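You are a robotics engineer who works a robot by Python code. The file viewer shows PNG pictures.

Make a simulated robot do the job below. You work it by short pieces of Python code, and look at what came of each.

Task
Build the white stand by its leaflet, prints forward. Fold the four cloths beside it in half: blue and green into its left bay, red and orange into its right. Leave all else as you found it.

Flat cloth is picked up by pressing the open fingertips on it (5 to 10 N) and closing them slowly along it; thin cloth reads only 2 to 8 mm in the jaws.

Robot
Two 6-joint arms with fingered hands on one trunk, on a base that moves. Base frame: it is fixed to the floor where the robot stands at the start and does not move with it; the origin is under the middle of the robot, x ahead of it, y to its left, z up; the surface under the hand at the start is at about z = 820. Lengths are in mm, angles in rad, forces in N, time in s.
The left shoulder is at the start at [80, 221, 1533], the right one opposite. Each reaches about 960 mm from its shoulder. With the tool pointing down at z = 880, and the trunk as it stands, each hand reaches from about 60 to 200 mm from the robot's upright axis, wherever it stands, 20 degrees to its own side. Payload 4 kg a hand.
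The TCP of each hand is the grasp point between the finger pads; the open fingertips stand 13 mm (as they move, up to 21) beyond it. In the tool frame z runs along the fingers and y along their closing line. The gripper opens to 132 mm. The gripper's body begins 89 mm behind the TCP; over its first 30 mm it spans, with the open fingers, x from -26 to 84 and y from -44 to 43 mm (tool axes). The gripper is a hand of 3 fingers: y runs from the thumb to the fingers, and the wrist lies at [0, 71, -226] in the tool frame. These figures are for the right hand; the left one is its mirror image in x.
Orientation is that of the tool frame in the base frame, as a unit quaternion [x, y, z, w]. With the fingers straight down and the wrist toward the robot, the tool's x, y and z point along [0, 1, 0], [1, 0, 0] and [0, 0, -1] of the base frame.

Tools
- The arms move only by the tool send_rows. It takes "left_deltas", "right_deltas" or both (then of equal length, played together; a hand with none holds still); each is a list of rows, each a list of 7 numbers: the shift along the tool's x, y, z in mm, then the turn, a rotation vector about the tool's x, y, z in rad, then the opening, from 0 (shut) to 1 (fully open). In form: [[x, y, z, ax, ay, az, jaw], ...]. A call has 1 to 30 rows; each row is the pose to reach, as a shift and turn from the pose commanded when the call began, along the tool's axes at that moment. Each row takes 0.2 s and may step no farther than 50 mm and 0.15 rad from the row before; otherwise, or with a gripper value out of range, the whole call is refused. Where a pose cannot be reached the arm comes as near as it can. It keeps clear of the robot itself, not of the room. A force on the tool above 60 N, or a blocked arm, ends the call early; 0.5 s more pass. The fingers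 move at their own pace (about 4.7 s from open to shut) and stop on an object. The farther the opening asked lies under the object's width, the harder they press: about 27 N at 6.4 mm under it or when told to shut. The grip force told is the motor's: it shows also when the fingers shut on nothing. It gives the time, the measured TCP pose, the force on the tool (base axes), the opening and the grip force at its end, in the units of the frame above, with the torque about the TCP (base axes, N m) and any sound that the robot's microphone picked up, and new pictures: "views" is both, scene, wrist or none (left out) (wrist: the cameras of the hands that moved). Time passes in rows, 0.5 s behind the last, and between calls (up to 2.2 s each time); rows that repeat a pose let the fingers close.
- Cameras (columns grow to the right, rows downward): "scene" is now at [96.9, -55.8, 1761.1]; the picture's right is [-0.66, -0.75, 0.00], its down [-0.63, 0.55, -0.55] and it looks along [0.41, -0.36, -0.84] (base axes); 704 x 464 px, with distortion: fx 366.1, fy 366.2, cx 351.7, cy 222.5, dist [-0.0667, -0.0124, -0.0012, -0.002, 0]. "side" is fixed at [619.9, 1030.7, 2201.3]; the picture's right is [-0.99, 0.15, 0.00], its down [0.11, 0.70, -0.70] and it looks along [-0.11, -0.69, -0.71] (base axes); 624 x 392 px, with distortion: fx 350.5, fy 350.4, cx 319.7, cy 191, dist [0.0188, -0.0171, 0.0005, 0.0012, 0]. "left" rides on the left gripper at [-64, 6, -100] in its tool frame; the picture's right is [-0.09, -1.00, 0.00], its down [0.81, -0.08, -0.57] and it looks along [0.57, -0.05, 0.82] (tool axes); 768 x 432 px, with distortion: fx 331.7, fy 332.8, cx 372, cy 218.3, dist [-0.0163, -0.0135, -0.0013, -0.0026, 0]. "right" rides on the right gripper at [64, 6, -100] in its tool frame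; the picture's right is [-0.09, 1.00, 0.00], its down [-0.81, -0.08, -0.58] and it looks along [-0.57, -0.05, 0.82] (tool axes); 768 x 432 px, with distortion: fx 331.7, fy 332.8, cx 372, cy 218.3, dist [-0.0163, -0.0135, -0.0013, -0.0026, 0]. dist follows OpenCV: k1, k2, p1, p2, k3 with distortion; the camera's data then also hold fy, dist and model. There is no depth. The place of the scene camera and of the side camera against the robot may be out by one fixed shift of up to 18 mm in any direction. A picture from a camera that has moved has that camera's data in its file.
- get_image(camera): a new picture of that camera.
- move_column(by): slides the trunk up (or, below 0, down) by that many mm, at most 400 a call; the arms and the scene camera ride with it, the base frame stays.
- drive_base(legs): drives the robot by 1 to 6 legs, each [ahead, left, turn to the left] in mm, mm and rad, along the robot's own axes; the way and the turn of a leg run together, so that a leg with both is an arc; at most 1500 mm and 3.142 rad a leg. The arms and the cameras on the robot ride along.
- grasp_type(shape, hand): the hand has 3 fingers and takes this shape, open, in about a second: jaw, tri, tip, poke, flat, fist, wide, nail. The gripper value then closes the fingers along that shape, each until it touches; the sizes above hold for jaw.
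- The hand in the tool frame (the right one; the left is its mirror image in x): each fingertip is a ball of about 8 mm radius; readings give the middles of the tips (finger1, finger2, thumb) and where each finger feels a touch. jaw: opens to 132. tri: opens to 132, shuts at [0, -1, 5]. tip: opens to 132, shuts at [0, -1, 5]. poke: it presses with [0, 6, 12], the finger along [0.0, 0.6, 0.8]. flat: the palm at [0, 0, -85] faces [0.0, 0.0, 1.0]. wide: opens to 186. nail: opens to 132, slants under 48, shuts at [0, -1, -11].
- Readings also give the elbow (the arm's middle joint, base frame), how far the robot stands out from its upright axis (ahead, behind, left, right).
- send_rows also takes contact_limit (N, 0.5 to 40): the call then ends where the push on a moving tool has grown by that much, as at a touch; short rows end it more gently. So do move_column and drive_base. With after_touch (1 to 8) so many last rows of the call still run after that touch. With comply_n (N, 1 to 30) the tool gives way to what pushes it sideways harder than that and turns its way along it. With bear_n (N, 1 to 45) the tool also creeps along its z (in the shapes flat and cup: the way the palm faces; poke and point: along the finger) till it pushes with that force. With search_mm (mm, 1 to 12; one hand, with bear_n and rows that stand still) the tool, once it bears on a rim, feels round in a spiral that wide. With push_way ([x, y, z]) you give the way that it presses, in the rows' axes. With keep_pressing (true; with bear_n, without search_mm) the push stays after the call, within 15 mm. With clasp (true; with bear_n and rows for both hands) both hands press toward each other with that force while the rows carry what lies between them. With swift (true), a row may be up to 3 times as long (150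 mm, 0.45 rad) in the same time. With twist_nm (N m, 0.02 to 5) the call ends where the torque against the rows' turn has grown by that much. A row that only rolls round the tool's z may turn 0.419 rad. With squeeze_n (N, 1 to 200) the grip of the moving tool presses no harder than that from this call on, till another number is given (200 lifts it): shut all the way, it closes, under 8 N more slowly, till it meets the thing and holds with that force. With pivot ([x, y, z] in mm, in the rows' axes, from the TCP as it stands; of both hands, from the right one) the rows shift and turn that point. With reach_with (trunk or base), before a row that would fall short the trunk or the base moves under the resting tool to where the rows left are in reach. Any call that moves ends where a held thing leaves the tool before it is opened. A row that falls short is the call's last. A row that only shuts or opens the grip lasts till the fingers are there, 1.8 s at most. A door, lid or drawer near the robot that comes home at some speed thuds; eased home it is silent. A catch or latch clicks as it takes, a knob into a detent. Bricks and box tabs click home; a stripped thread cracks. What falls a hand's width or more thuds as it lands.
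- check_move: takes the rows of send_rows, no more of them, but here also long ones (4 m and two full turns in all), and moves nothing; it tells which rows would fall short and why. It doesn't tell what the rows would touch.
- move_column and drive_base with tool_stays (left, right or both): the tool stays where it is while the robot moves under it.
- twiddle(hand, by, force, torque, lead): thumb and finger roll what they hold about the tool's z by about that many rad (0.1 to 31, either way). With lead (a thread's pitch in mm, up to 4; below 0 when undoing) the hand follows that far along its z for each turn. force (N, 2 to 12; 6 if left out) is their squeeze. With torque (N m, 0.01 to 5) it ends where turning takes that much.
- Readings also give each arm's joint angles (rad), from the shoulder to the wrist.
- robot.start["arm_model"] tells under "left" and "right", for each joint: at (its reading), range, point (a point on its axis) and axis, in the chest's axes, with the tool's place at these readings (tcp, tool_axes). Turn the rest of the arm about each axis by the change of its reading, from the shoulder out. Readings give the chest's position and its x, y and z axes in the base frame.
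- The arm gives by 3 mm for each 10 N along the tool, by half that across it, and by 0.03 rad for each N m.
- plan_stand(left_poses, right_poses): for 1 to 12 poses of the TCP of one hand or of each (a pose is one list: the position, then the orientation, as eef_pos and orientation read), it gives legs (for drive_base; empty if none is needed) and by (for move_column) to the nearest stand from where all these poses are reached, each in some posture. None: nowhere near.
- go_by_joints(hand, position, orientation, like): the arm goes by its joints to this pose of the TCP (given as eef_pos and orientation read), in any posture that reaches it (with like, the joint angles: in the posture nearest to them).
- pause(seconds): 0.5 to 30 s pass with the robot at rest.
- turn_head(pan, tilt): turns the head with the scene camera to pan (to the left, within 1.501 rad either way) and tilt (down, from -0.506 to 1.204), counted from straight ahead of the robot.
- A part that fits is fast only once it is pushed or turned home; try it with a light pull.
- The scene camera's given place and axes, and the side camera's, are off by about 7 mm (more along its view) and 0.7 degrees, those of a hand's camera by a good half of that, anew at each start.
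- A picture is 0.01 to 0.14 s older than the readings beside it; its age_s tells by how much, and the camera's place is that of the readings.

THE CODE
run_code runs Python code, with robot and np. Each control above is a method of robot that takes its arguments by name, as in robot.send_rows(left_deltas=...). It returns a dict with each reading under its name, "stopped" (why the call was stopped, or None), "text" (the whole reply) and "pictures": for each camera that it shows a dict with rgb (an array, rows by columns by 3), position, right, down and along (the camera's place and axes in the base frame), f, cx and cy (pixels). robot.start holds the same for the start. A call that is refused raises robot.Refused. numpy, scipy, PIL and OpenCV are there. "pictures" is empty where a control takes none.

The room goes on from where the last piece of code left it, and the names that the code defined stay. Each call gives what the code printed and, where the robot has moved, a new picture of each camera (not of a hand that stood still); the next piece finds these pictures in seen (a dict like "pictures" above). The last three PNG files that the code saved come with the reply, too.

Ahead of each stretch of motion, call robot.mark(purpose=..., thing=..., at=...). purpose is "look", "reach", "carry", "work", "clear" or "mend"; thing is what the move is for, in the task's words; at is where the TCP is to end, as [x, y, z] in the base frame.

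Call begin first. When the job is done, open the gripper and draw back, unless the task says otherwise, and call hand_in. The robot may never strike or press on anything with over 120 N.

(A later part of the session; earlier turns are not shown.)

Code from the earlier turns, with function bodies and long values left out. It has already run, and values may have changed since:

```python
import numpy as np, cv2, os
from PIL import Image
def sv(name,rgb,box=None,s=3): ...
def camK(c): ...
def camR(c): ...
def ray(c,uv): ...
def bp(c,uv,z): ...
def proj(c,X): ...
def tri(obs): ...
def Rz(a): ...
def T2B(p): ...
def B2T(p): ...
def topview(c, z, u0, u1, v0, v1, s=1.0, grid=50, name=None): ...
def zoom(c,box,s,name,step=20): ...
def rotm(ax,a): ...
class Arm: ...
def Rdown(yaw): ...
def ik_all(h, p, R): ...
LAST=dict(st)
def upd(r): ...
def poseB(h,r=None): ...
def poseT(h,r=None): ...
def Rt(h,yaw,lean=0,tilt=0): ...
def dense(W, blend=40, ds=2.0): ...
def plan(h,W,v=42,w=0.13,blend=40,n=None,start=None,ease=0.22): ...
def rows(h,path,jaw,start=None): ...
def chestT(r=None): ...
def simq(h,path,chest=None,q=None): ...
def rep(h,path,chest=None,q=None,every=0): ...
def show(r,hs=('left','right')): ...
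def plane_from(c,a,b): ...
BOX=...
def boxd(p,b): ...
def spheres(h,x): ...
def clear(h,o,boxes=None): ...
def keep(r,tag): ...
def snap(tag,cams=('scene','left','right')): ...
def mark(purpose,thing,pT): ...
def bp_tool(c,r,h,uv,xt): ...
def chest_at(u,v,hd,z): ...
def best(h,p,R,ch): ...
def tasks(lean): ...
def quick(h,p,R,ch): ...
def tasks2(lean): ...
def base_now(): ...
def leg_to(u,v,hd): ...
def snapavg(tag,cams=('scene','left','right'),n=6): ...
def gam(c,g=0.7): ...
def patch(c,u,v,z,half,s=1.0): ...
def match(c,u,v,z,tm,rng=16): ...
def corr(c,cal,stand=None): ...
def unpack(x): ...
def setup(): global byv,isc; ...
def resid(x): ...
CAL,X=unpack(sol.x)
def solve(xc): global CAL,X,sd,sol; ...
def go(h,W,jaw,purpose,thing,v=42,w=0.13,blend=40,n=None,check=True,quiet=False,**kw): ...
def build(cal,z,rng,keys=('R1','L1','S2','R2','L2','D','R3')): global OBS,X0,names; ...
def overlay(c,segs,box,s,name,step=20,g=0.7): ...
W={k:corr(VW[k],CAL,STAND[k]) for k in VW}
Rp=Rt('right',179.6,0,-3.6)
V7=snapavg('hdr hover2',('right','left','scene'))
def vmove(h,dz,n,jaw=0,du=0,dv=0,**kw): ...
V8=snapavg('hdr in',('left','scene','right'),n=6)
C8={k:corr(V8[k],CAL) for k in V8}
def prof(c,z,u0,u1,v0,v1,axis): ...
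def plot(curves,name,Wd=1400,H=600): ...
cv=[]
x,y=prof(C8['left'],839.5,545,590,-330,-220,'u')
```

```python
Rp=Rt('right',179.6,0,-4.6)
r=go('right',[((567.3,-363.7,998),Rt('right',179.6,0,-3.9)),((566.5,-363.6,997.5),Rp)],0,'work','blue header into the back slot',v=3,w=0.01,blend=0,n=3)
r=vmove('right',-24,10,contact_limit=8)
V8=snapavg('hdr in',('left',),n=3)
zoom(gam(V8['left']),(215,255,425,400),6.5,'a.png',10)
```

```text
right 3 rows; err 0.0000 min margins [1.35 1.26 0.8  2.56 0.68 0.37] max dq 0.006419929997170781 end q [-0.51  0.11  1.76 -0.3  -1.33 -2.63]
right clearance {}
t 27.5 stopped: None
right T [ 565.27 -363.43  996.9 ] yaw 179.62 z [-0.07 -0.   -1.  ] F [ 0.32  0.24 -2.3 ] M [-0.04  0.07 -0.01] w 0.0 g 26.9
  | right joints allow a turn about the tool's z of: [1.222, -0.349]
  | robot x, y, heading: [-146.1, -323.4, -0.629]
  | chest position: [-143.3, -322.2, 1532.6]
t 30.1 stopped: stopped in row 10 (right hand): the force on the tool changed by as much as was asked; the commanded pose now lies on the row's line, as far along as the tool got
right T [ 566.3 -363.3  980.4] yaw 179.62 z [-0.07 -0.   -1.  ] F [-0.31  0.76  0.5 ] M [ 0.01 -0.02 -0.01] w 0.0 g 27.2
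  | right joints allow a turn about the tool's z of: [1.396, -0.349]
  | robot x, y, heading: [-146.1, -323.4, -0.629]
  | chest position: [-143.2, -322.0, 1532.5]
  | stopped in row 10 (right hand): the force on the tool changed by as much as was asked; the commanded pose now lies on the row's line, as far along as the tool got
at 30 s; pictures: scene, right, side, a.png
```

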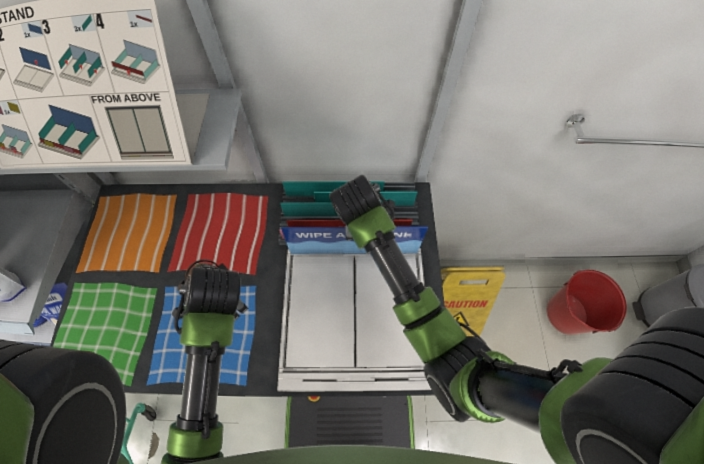

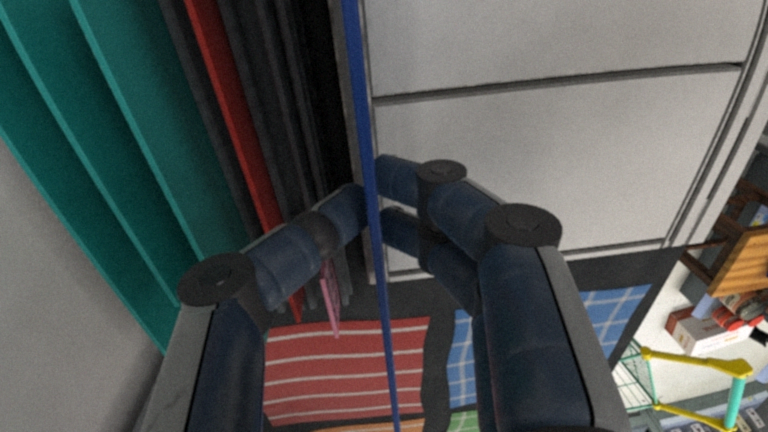

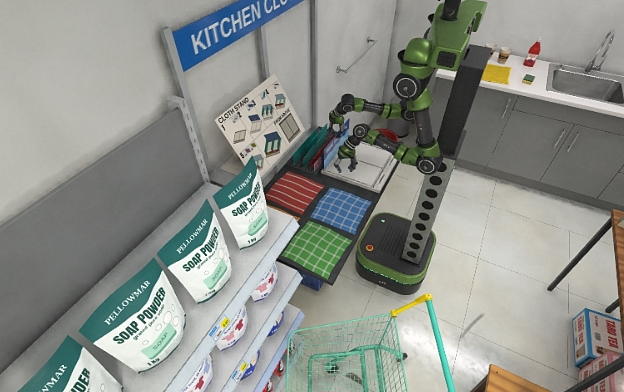

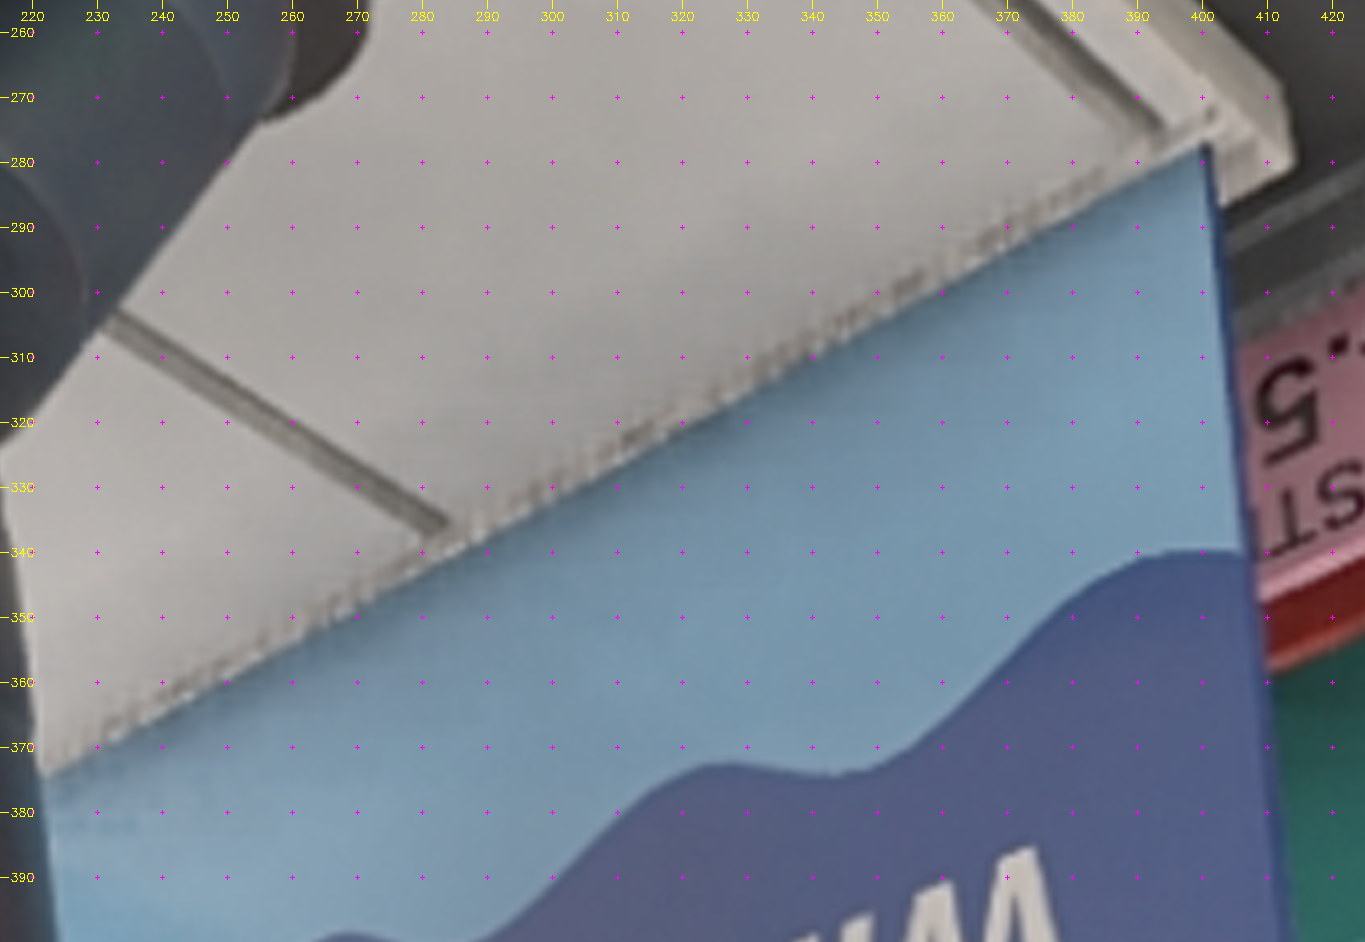

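```python
def press(h,n_,nrows=8,jaw=0,**kw):
    p,R=poseT(h)
    r=upd(robot.send_rows(**{h+'_deltas':[[0,0,0,0,0,0,jaw]]*nrows},bear_n=n_,push_way=[float(x) for x in R.T@np.array([0,0,-1.])],**kw));show(r,(h,));return r
mark('work','press the blue header home',(566,-363.5,979))
r=press('right',16,8)
V9=snapavg('hdr pressed',('left','right'),n=3)
def shift(a,b,box):
    x0,y0,x1,y1=box
    A=a['rgb'][y0:y1,x0:x1].astype(np.float32).mean(2);B=b['rgb'][y0:y1,x0:x1].astype(np.float32).mean(2)
    M=np.eye(2,3,dtype=np.float32);cc,M=cv2.findTransformECC(A,B,M,cv2.MOTION_TRANSLATION,(3,100,1e-6),None,3);return M[:,2],cc
print('header shift px',shift(V8['left'],V9['left'],(290,335,395,425)),'base shift',shift(V8['left'],V9['left'],(350,230,420,274)))
```

```text
t 31.9 stopped: None
right T [ 566.6  -363.21  979.6 ] yaw 179.62 z [-0.07 -0.   -1.  ] F [ 0.11 -2.02 14.5 ] M [-0.05  0.05 -0.01] w 0.0 g 27.4
  | right joints allow a turn about the tool's z of: [1.396, -0.349]
  | robot x, y, heading: [-146.1, -323.4, -0.629]
  | chest position: [-145.0, -321.3, 1532.7]
header shift px (array([ 1.03, -0.35], dtype=float32), 0.98693756876353) base shift (array([ 0.51, -0.16], dtype=float32), 0.9968603887870818)
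at 32 s; pictures: scene, side
```

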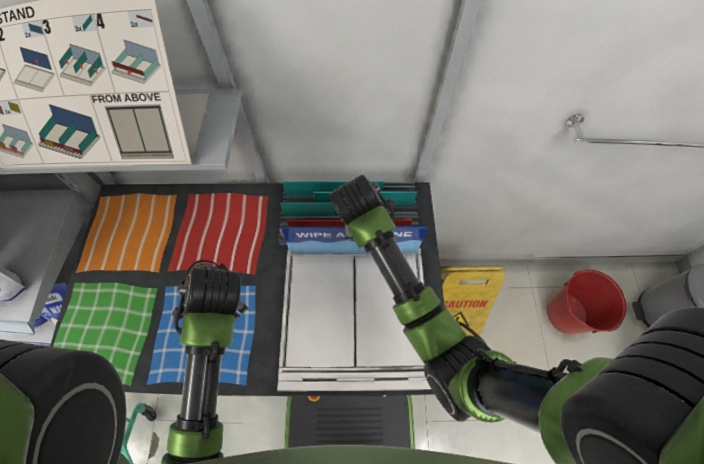

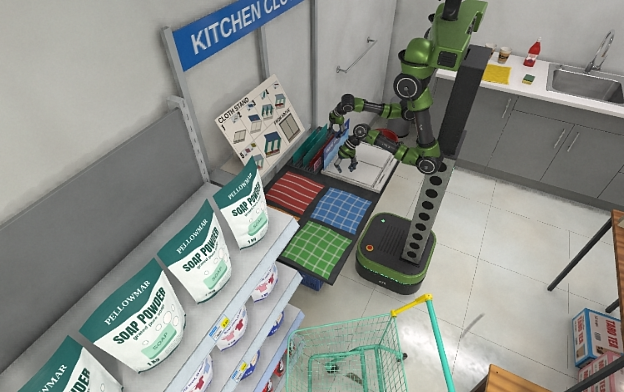

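```python
r=press('right',28,7)
V10=snapavg('hdr pressed2',('left',),n=3)
print('header shift px',shift(V8['left'],V10['left'],(290,335,395,425)),'base shift',shift(V8['left'],V10['left'],(350,230,420,274)))
print(r['text'][-400:])
```

```text
t 33.5 stopped: None
right T [ 566.6  -363.21  977.8 ] yaw 179.63 z [-0.07  0.   -1.  ] F [-0.39 -2.01 25.5 ] M [0.01 0.11 0.  ] w 2.4 g 27.3
  | right joints allow a turn about the tool's z of: [1.396, -0.349]
  | robot x, y, heading: [-146.1, -323.4, -0.629]
  | chest position: [-146.3, -320.5, 1532.8]
header shift px (array([ 1.22, -1.04], dtype=float32), 0.9930323085105933) base shift (array([ 0.88, -0.37], dtype=float32), 0.9978020714393432)
2.613]
right_elbow: [-137.0, -556.0, 1163.0]
right joints allow a turn about the tool's z of: [1.396, -0.349]
trunk travel left (down, up): [-785.0, 55.0]
robot x, y, heading: [-146.1, -323.4, -0.629]
stands out: [550.0, 290.0, 320.0, 320.0]
chest position: [-146.3, -320.5, 1532.8]
chest axes: [[0.8076, -0.5897, 0.0009], [0.5897, 0.8076, -0.0002], [-0.0006, 0.0007, 1.0]]
head pan, tilt: [0.0, 1.1]
at 33 s; pictures: scene, side
```

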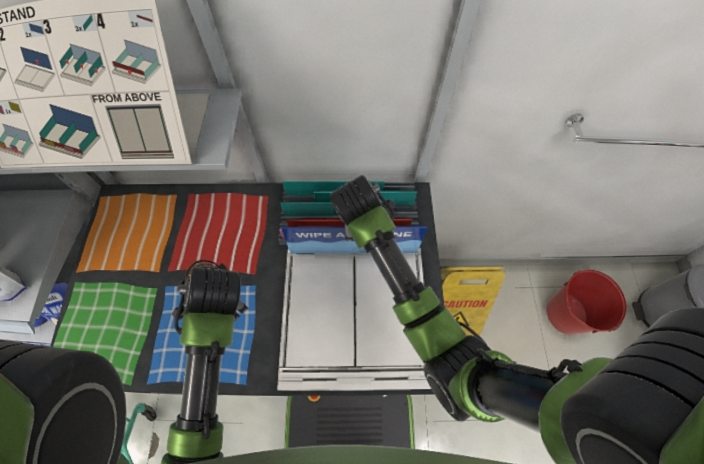

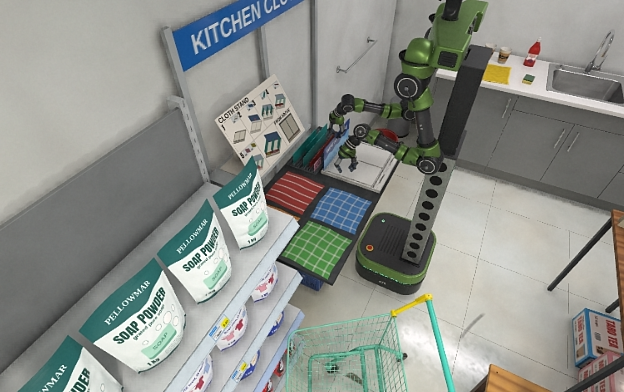

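```python
mark('work','check the blue header with a light pull',(566,-363.5,983))
r=upd(robot.pause(seconds=0.5));show(r,('right',))
F=B2T(r['right_ft_force'])[2]
r=vmove('right',max(F,0)*0.3+4.5,5)
V11=snapavg('hdr pulled',('left',),n=3)
print('header shift px',shift(V8['left'],V11['left'],(290,335,395,425)),'base shift',shift(V8['left'],V11['left'],(350,230,420,274)))
```

```text
t 34.0 stopped: None
right T [ 566.82 -363.17  977.6 ] yaw 179.63 z [-0.07  0.   -1.  ] F [-0.25 -2.04 24.3 ] M [0.01 0.13 0.  ] w 2.4 g 26.9
  | robot x, y, heading: [-146.1, -323.4, -0.629]
  | chest position: [-146.2, -320.5, 1532.7]
t 35.3 stopped: None
right T [ 565.32 -363.15  978.7 ] yaw 179.68 z [-0.08 -0.   -1.  ] F [-0.19 -0.76  2.1 ] M [0.03 0.03 0.  ] w 2.2 g 26.6
  | right joints allow a turn about the tool's z of: [1.396, -0.349]
  | robot x, y, heading: [-146.1, -323.4, -0.629]
  | chest position: [-144.0, -321.9, 1532.4]
header shift px (array([-0.76, -1.34], dtype=float32), 0.9821731375476558) base shift (array([ 0.24, -0.39], dtype=float32), 0.9924084282787823)
at 35 s; pictures: scene, side
```

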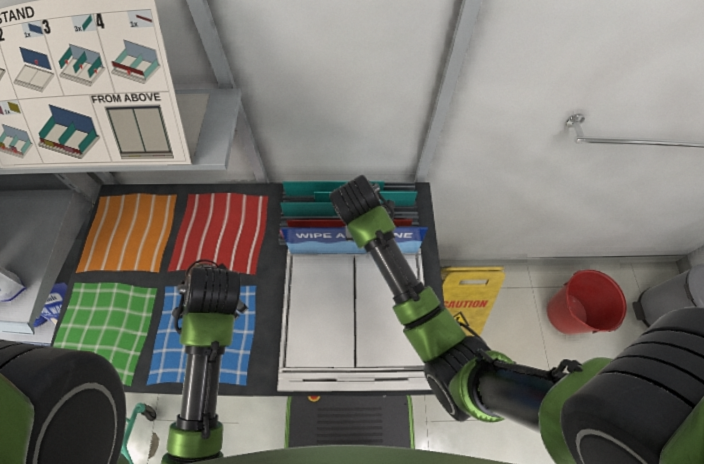

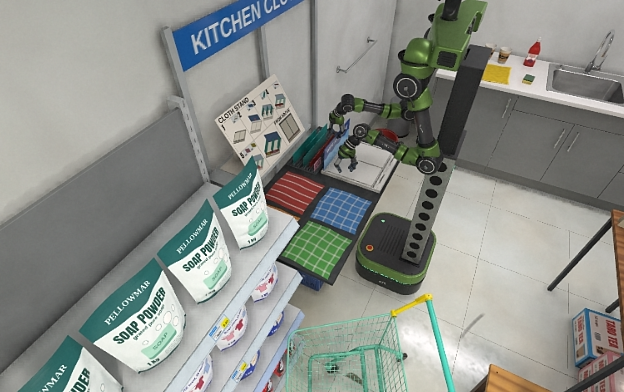

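```python
r=vmove('right',5,3)
V11=snapavg('hdr pulled',('left',),n=3)
print('header shift px',shift(V8['left'],V11['left'],(290,335,395,425)),'base shift',shift(V8['left'],V11['left'],(350,230,420,274)))
```

```text
t 36.2 stopped: None
right T [ 564.72 -363.34  981.9 ] yaw 179.67 z [-0.08 -0.   -1.  ] F [-0.36 -0.01 -2.6 ] M [-0.02 -0.01 -0.01] w 1.9 g 27.0
  | right joints allow a turn about the tool's z of: [1.396, -0.349]
  | robot x, y, heading: [-146.1, -323.4, -0.629]
  | chest position: [-143.5, -322.2, 1532.6]
header shift px (array([-1.66,  1.24], dtype=float32), 0.9911392240139584) base shift (array([ 0.16, -0.59], dtype=float32), 0.9931165628081037)
at 36 s; pictures: scene, right, side
```

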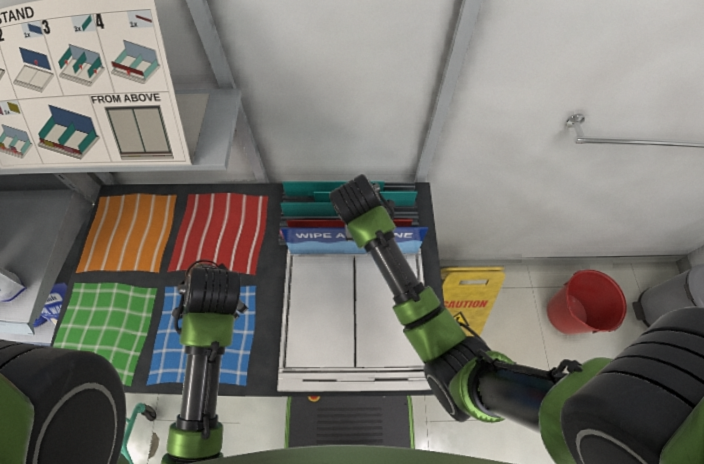

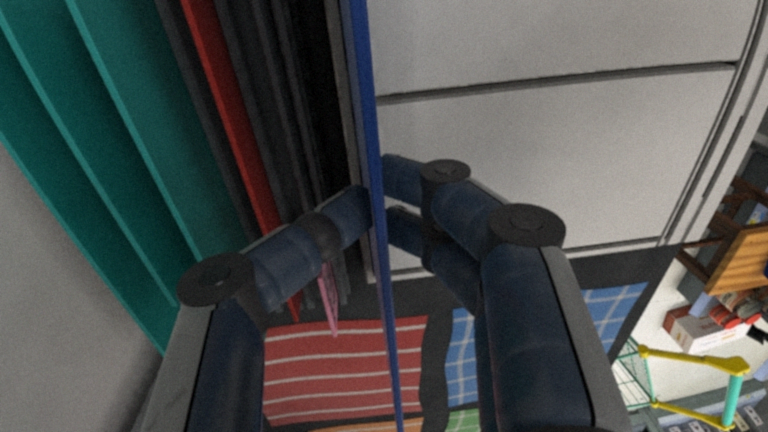

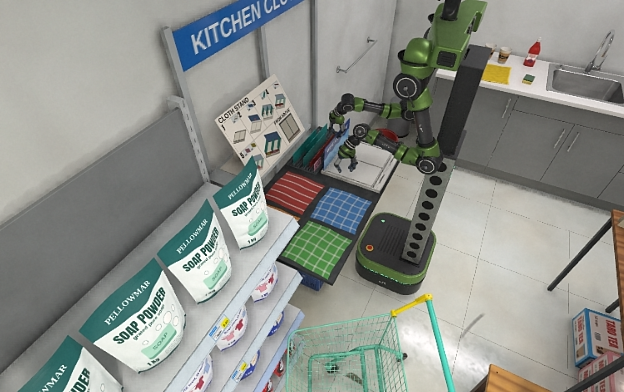

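```python
mark('work','blue header into the back slot',(565,-363.4,978))
r=vmove('right',-7,4,contact_limit=6,du=0.6)
mark('clear','blue header of the stand',poseT('right')[0])
r=upd(robot.send_rows(right_deltas=[[0,0,0,0,0,0,14/132]]));show(r,('right',))
for i,(vc,L) in enumerate([(-193,[('L2',280,330),('L2',500,545),('R3',480,545),('R2',280,350),('S2',300,540),('S0',500,545)]),(-364,[('L2',270,300),('L2',500,545),('R3',275,450),('R2',280,330),('R2',500,545),('R0',450,545),('S2',300,540)]),(-535,[('R2',280,380),('R2',500,545),('R0',330,420),('R0',490,545),('S2',300,540)])]):
    cv=[]
    for k,u0,u1 in L:
        x,y=prof(W[k],839.5,u0,u1,vc-22,vc+22,'v');cv.append((x,y.mean(1),k+str(u0)))
    plot(cv,'abc'[i]+'.png',H=450)
```

```text
t 37.9 stopped: stopped in row 4 (right hand): the force on the tool changed by as much as was asked; the commanded pose now lies on the row's line, as far along as the tool got
right T [ 566.26 -363.08  979.  ] yaw 179.67 z [-0.08 -0.   -1.  ] F [-0.78 -1.31 -0.3 ] M [ 0.08 -0.01  0.02] w 1.9 g 27.6
  | right joints allow a turn about the tool's z of: [1.396, -0.349]
  | robot x, y, heading: [-146.1, -323.4, -0.629]
  | chest position: [-143.7, -322.3, 1532.6]
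  | stopped in row 4 (right hand): the force on the tool changed by as much as was asked; the commanded pose now lies on the row's line, as far along as the tool got
t 39.0 stopped: None
right T [ 566.33 -363.52  978.3 ] yaw 179.67 z [-0.08 -0.   -1.  ] F [-0.3 -0.1  0.3] M [ 0.01 -0.02  0.  ] w 12.7 g 0.0
  | right joints allow a turn about the tool's z of: [1.396, -0.349]
  | robot x, y, heading: [-146.1, -323.4, -0.629]
  | chest position: [-143.7, -322.0, 1532.6]
at 39 s; pictures: scene, right, side, a.png, b.png, c.png
```

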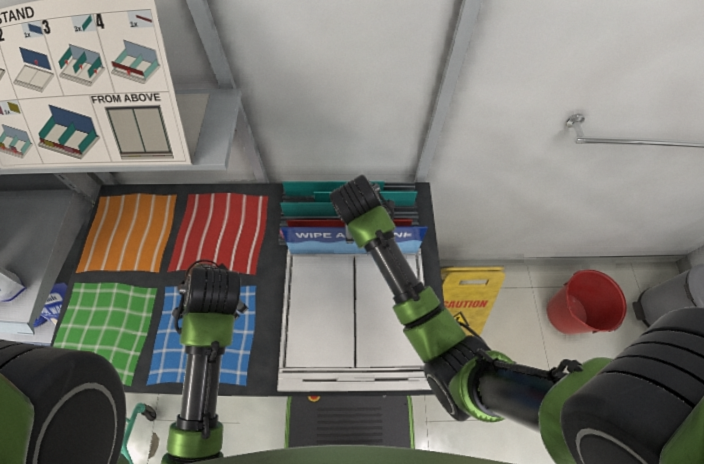

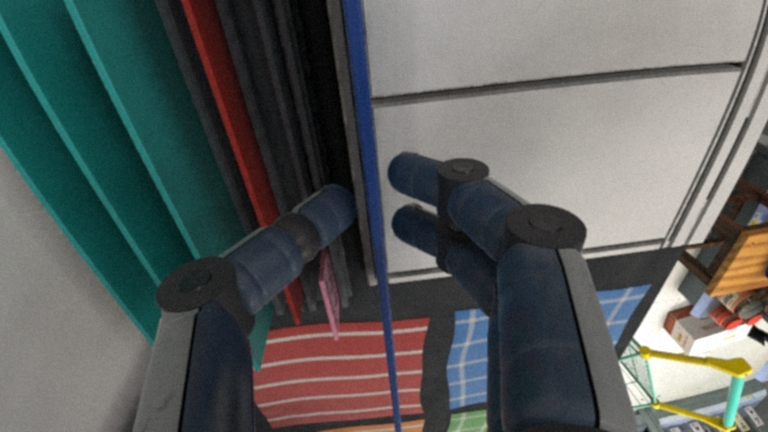

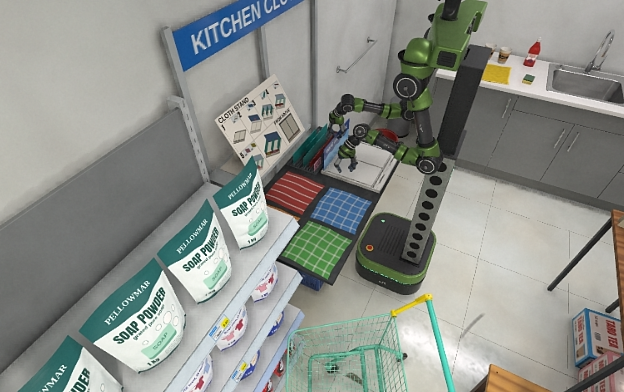

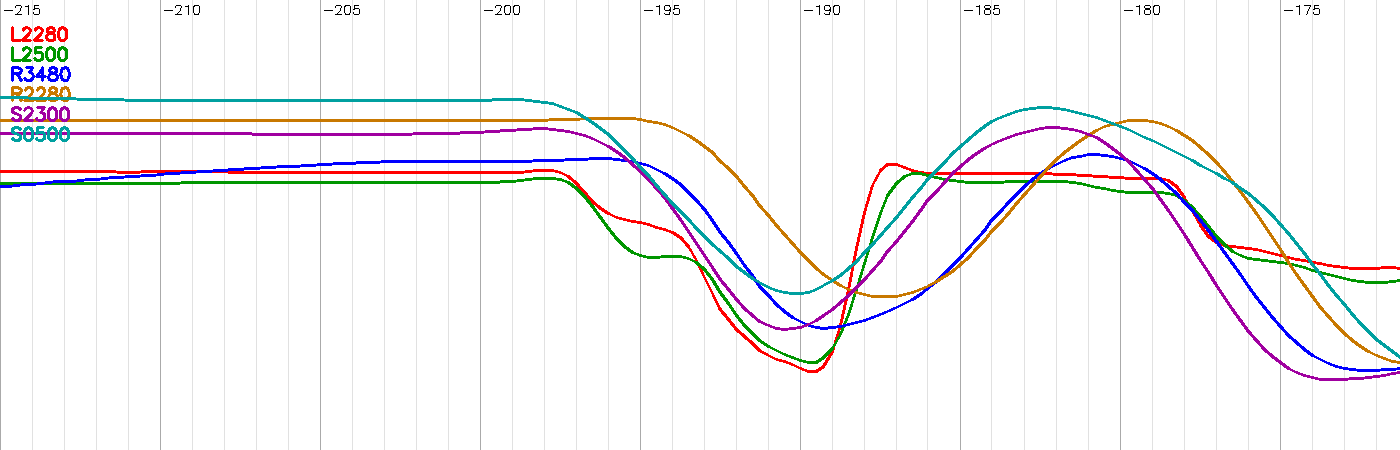

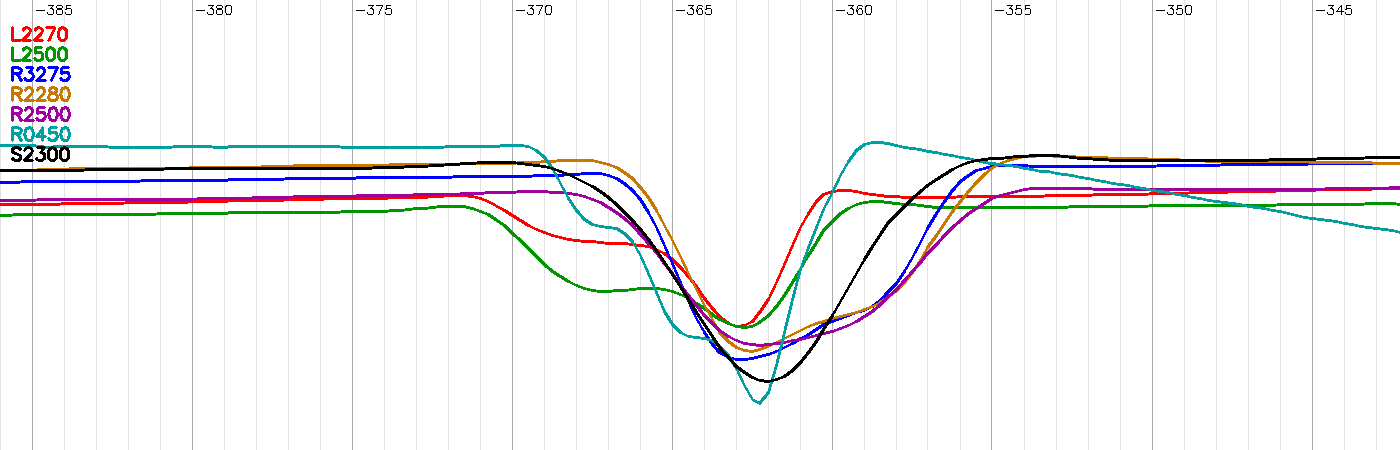

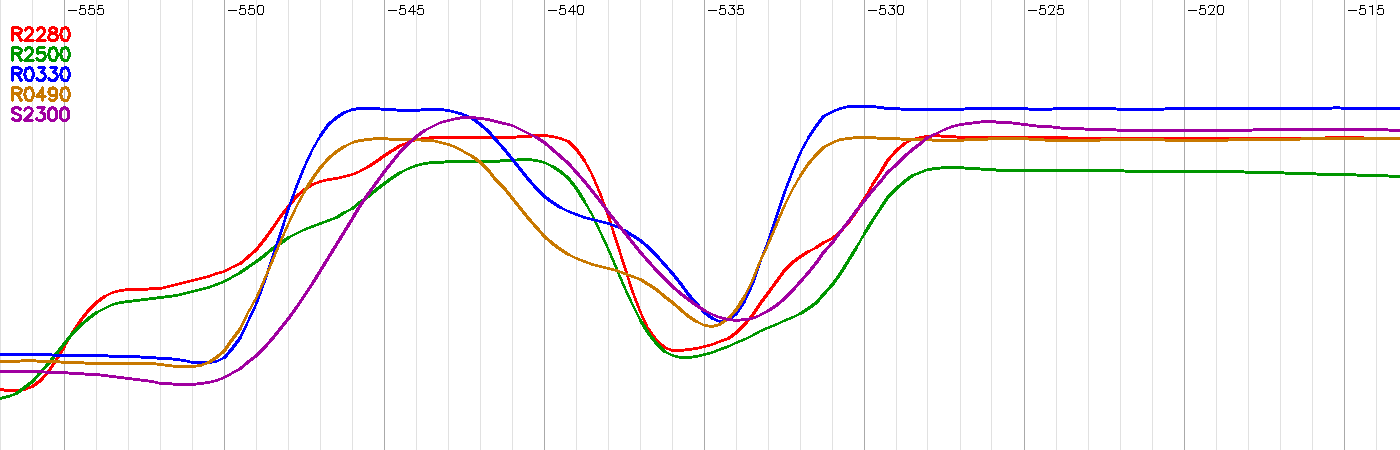

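```python
cv=[]
for k,v0,v1 in (('R2',-480,-415),('R2',-310,-240),('L2',-305,-240),('R3',-480,-415),('R3',-310,-240),('S2',-480,-415),('S2',-310,-240)):
    x,y=prof(W[k],839.5,205,280,v0,v1,'u');cv.append((x,y.mean(1),k+str(v0)))
plot(cv,'a.png')
topview(gam(W['R2']),839.5,205,290,-560,-170,3.6,grid=10,name='b.png')
topview(gam(W['L2']),839.5,205,290,-560,-170,3.6,grid=10,name='c.png')
print(B2T(W['R2']['position']),B2T(W['L2']['position']),B2T(W['S2']['position']))
```

```text
[ 335.93 -649.8  1102.83] [ 341.85  -47.38 1096.75] [ 175.51 -351.14 1773.58]
at 39 s; pictures: a.png, b.png, c.png
```

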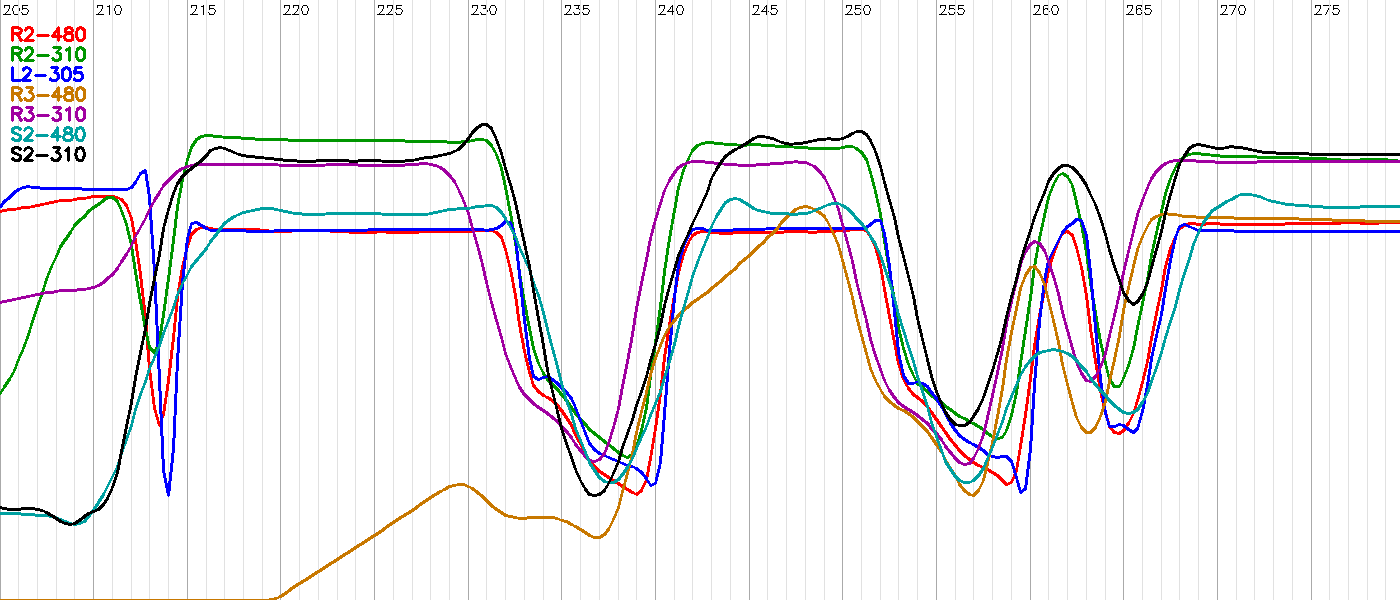

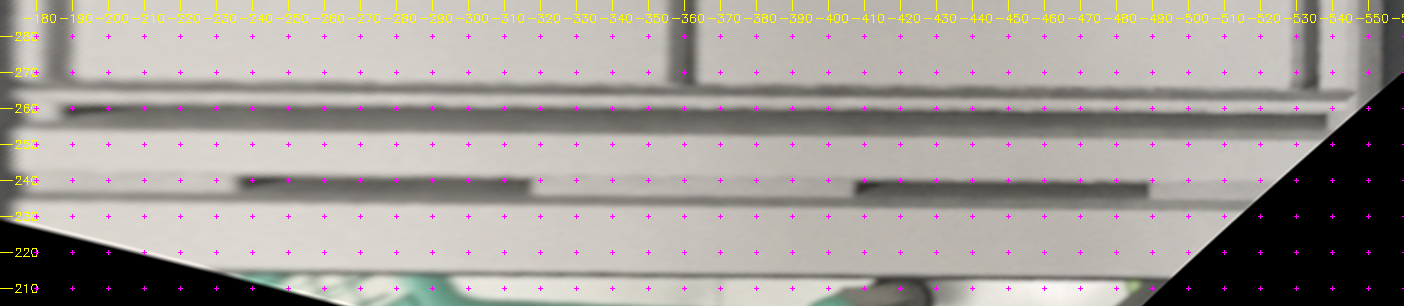

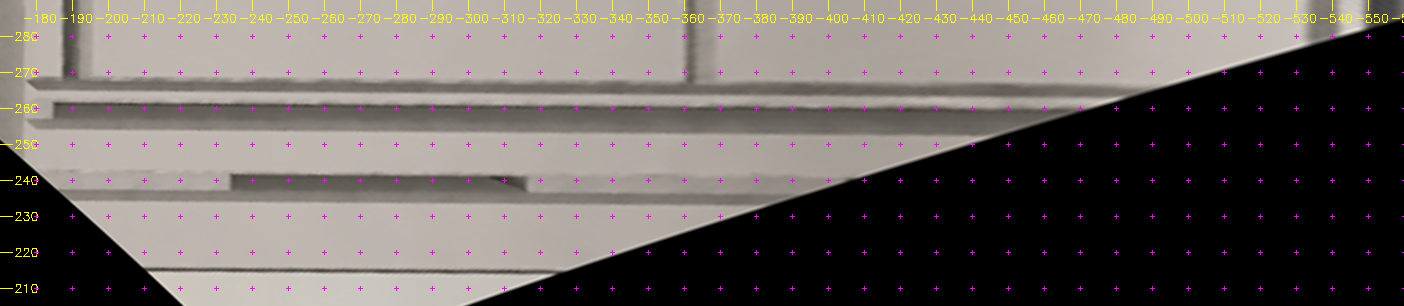

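```python
BOX['header']=((561,570),(-540,-187),(820,995))
def pair_clear(oL,oR):
    m=1e9
    for a,b in zip(oL,oR):
        A=spheres('left',a);B=spheres('right',b)
        D=np.linalg.norm(A[:,None,:3]-B[None,:,:3],axis=2)-A[:,None,3]-B[None,:,3];m=min(m,D.min())
    return m
def pad(path,n,h,front=0):
    return [poseT(h)]*front+path+[path[-1]]*(n-len(path)-front)
def go2(pl,pr,jl,jr,purpose,thing,at,check=True,dry=False,**kw):
    n=max(len(pl),len(pr));pl=pad(pl,n,'left');pr=pad(pr,n,'right')
    rl,rr=rows('left',pl,jl),rows('right',pr,jr)
    if check:
        oL,oR=rep('left',pl),rep('right',pr);clear('left',oL);clear('right',oR);print('between arms %.0f'%pair_clear(oL,oR))
        c=robot.check_move(left_deltas=rl,right_deltas=rr)
        if not c['text'].startswith('every row'): print(c['text']);raise RuntimeError('short')
    if dry: return
    mark(purpose,thing,at)
    r=upd(robot.send_rows(left_deltas=rl,right_deltas=rr,**kw));show(r);return r
TL=-4.3
pr=plan('right',[((566.3,-363.5,1025),poseT('right')[1]),((420,-500,1025),Rt('right',178))],v=32,blend=30)
pl=plan('left',[((500,-150,1040),Rt('left',-155)),((690,-285,1040),Rt('left',-179,0,-2)),((754.5,-307.9,975),Rt('left',179.5,0,TL)),((754.5,-307.9,934),Rt('left',179.5,0,TL))],v=40,blend=50)
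pl=[poseT('left')]*2+pl
r=go2(pl,pr,13.5/132,14/132,'reach','teal divider for the left slot',(754.5,-307.9,934))
V12=snapavg('over t3',('left','right','scene'));print(LAST['left_fingertips'])
c=corr(V12['left'],CAL)
def panel_segs(u,vc,L,z,yaw=0.009,t=3.8):
    f=lambda du,v:(u+du+yaw*(v-vc),v,z)
    return [(f(-t/2,vc-L/2),f(-t/2,vc+L/2),(255,255,0)),(f(t/2,vc-L/2),f(t/2,vc+L/2),(255,0,0))]
overlay(c,panel_segs(753.2,-307.9,288.3,911),(250,0,500,432),3,'a.png')
```

```text
left 18 rows; err 0.0001 min margins [1.55 0.64 0.26 2.35 0.59 0.21] max dq 0.2275582524172206 end q [-0.32  0.61  0.83 -0.24 -0.85 -2.73]
right 18 rows; err 0.0000 min margins [1.35 0.71 0.23 2.56 0.61 0.23] max dq 0.09835341786543705 end q [-0.33 -0.44  2.33 -0.25 -1.24 -2.77]
left clearance {'leafshelf': (30, 9, 16), 'leaf1': (106, 9, 16), 'wall': (31, 16, 15), 'header': (57, 8, 19)}
right clearance {'header': (2, 0, 19)}
between arms 162
t 43.9 stopped: None
left T [ 753.73 -308.28  935.  ] yaw 179.62 z [-0.07 -0.   -1.  ] F [-0.04  0.22  0.1 ] M [0.01 0.01 0.  ] w 13.2 g 0.0
right T [ 419.26 -499.84 1024.3 ] yaw 177.78 z [ 0.  0. -1.] F [0.18 0.26 0.  ] M [-0.04  0.05 -0.02] w 13.0 g 0.1
  | left joints allow a turn about the tool's z of: [0.175, -0.873]
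  | right joints allow a turn about the tool's z of: [1.222, -0.175]
  | robot x, y, heading: [-146.1, -323.4, -0.629]
  | chest position: [-143.5, -323.9, 1532.6]
[[-11.9, 14.0, 4.6], [11.6, 14.0, 4.6], [0.3, -15.8, 3.9]]
at 44 s; pictures: scene, right, left, side, a.png
```

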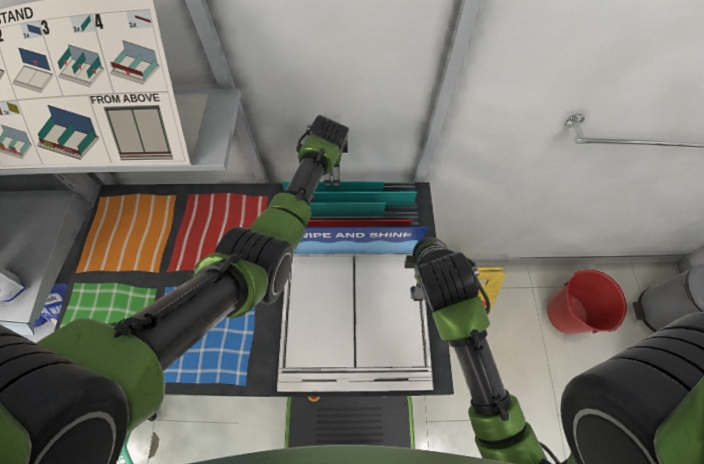

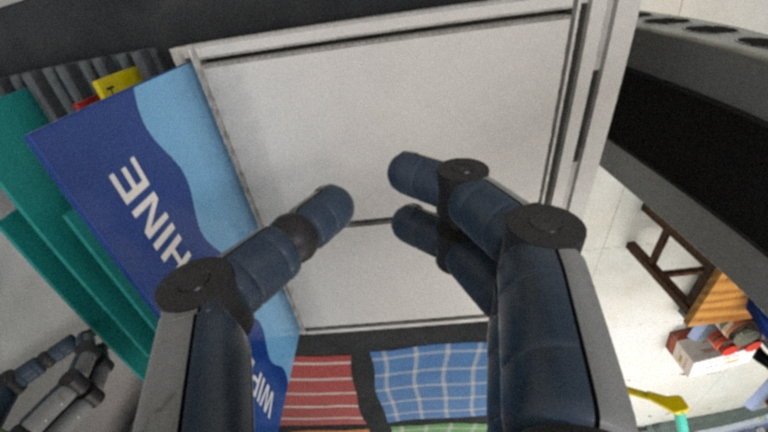

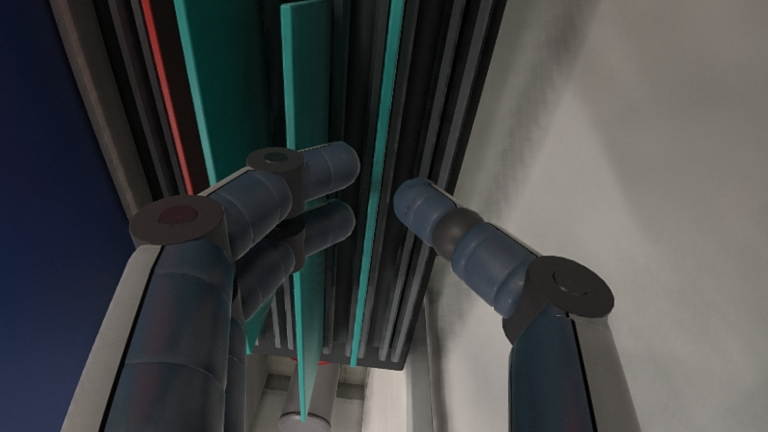

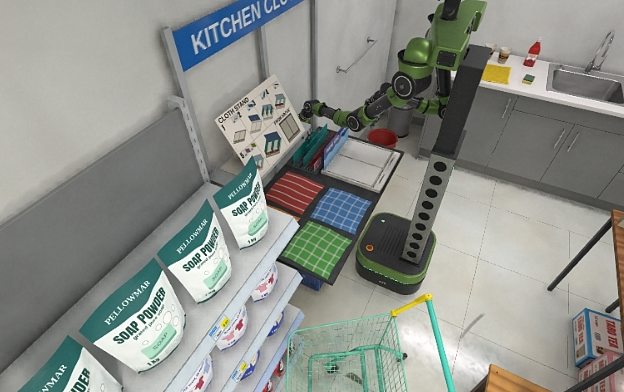

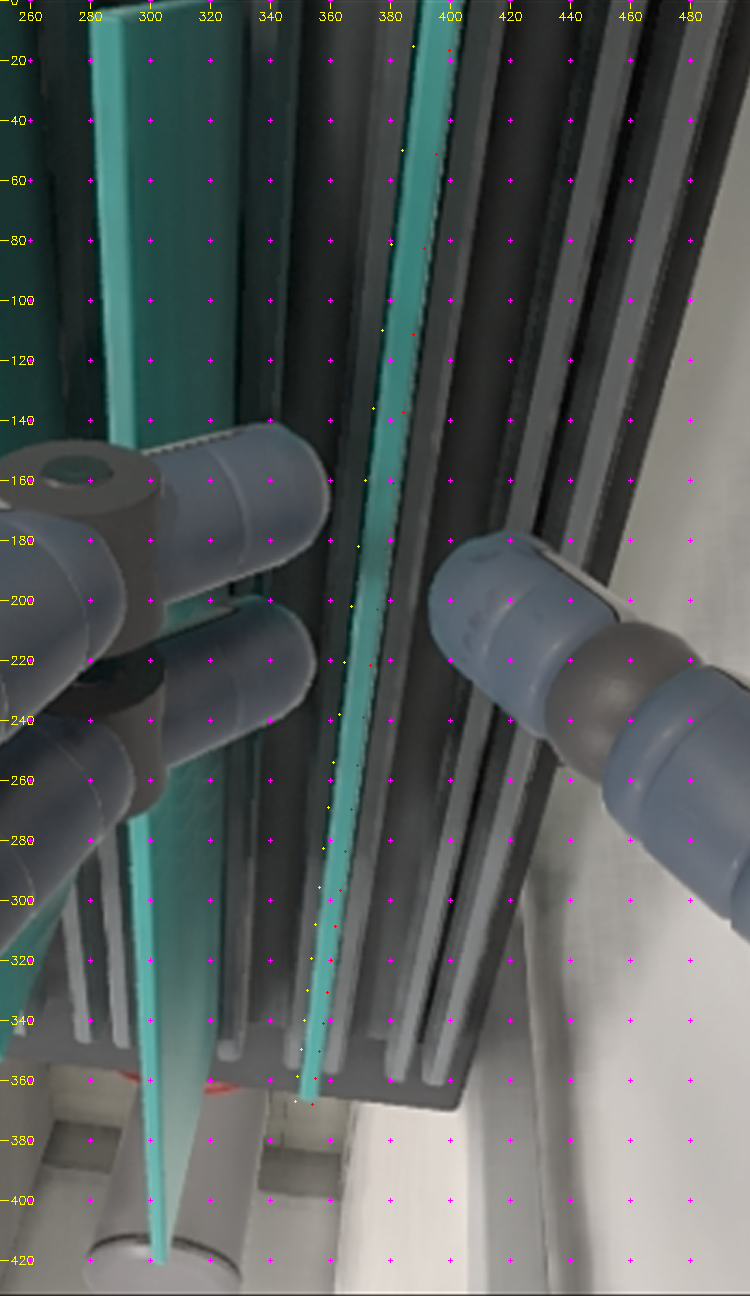

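```python
print(B2T(bp(c,[(352.8,366.5),(397,0),(285.7,4),(302.7,421.5)],911)))
def touch(): print([l for l in LAST['text'].split('\n') if 'touch' in l or 'sound' in l])
def grip(h,jaw=0,**kw):
    r=upd(robot.send_rows(**{h+'_deltas':[[0,0,0,0,0,0,jaw]]},**kw));show(r,(h,));touch();return r
Rl=Rt('left',179.5,0,TL)
r=go('left',[((754.8,-307.7,901.5),Rl)],13.5/132,'reach','teal divider for the left slot',v=10,blend=0,contact_limit=6);touch()
if not r['stopped']:
    grip('left');G3=poseT('left');print(LAST['left_fingertips'])
```

```text
[[ 752.97 -450.62  911.  ]
 [ 754.17 -248.91  911.  ]
 [ 719.55 -253.35  911.  ]
 [ 717.35 -540.25  911.  ]]
left 5 rows; err 0.0000 min margins [1.55 1.51 0.61 2.59 1.16 0.28] max dq 0.05695680609021325 end q [-0.32  0.66  0.65 -0.27 -0.72 -2.68]
left clearance {'leafshelf': (110, 4, 7), 'wall': (31, 4, 15), 'header': (134, 4, 12)}
t 45.9 stopped: None
left T [ 754.48 -307.61  901.6 ] yaw 179.62 z [-0.07 -0.   -1.  ] F [-0.14  0.02  0.4 ] M [ 0.01 -0.    0.  ] w 13.2 g 0.1
  | left joints allow a turn about the tool's z of: [0.175, -0.524]
  | robot x, y, heading: [-146.1, -323.4, -0.629]
  | chest position: [-143.4, -323.9, 1532.6]
[]
t 47.3 stopped: None
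left T [ 754.1  -307.77  901.  ] yaw 179.62 z [-0.07 -0.   -1.  ] F [-0.72 -0.03  0.2 ] M [ 0.01 -0.01  0.01] w 1.1 g 26.8
  | left joints allow a turn about the tool's z of: [0.175, -0.524]
  | robot x, y, heading: [-146.1, -323.4, -0.629]
  | chest position: [-143.4, -324.0, 1532.6]
['left_touch: [[-11.9, 2.2, 4.6], [11.7, 1.6, 3.7], [0.3, -2.2, 2.5]]']
[[-11.9, 7.4, 4.4], [12.0, 7.3, 5.6], [0.7, -7.0, 3.4]]
at 47 s; pictures: scene, left, side
```

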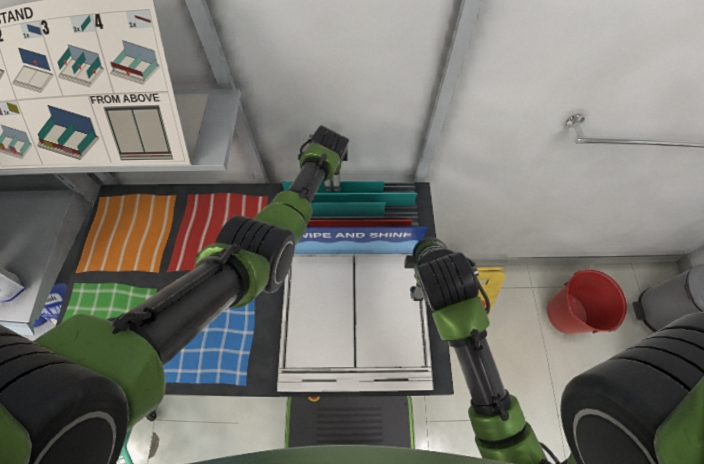

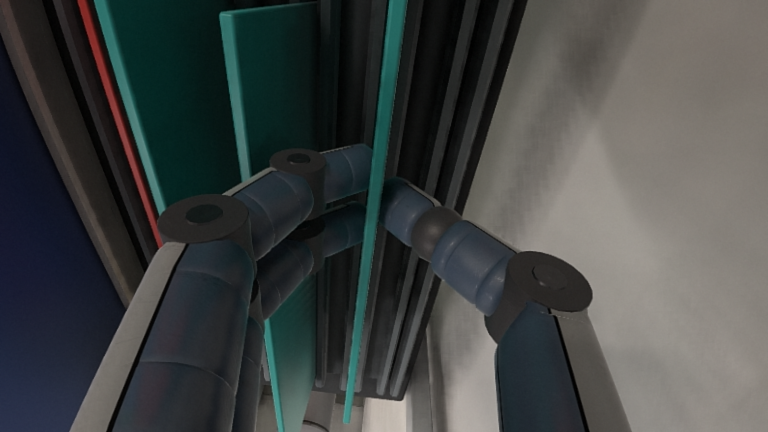

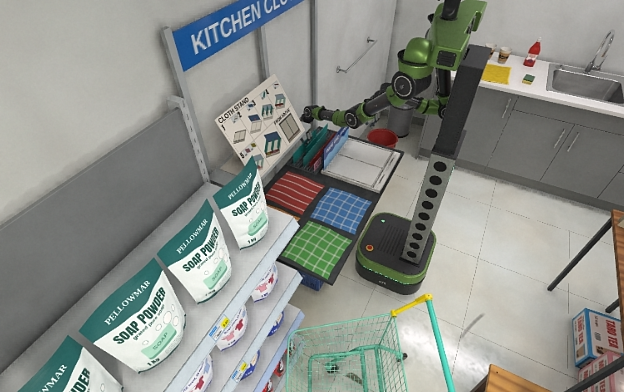

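```python
Rq=Rt('left',-90.4,0,TL)
r=go('left',[((754.1,-307.8,950),Rl),((745,-307,1095),Rl),((520,-262,1095),Rt('left',-176,0,TL)),((415,-215,1040),Rt('left',-140,0,TL)),((403,-191,965),Rt('left',-100,0,TL)),((411.4,-190.3,940),Rq),((411.4,-190.3,921),Rq)],0,'carry','teal divider for the left slot',v=38,blend=40)
V13=snapavg('left slot hover',('left','right','scene'));C={k:corr(V13[k],CAL) for k in V13};touch()
def slotU(vc,z=839.5,hw=2.2):
    f=lambda u,dv:(u,vc+dv-0.0085*(u-400),z)
    return [(f(267,-hw),f(555.5,-hw),(255,255,0)),(f(267,hw),f(555.5,hw),(255,0,0))]
overlay(C['left'],slotU(-190.9),(250,0,500,432),3,'a.png')
overlay(C['right'],slotU(-190.9),(240,280,520,400),5,'b.png',10)
zoom(V13['scene'],(255,215,345,400),6,'c.png',10)
```

```text
left 30 rows; err 0.0000 min margins [1.36 0.85 0.28 2.22 0.09 0.17] max dq 0.15209798316577006 end q [-0.43 -0.26  1.91 -0.59 -1.88 -1.27]
left clearance {'leafshelf': (81, 12, 16), 'leaf1': (145, 11, 16), 'wall': (32, 2, 15), 'header': (110, 29, 15)}
t 53.9 stopped: None
left T [ 412.08 -188.69  922.1 ] yaw -90.52 z [-0.01 -0.08 -1.  ] F [-0.48  0.15 -1.  ] M [ 0.01 -0.07 -0.01] w 1.6 g 26.7
  | left joints allow a turn about the tool's z of: [1.571, -0.175]
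  | robot x, y, heading: [-146.1, -323.4, -0.629]
  | chest position: [-144.5, -322.4, 1532.6]
['left_touch: [[-11.9, 2.0, 3.4], [12.3, 2.0, 3.4], [0.2, -2.1, 3.2]]']
at 54 s; pictures: scene, left, side, a.png, b.png, c.png
```

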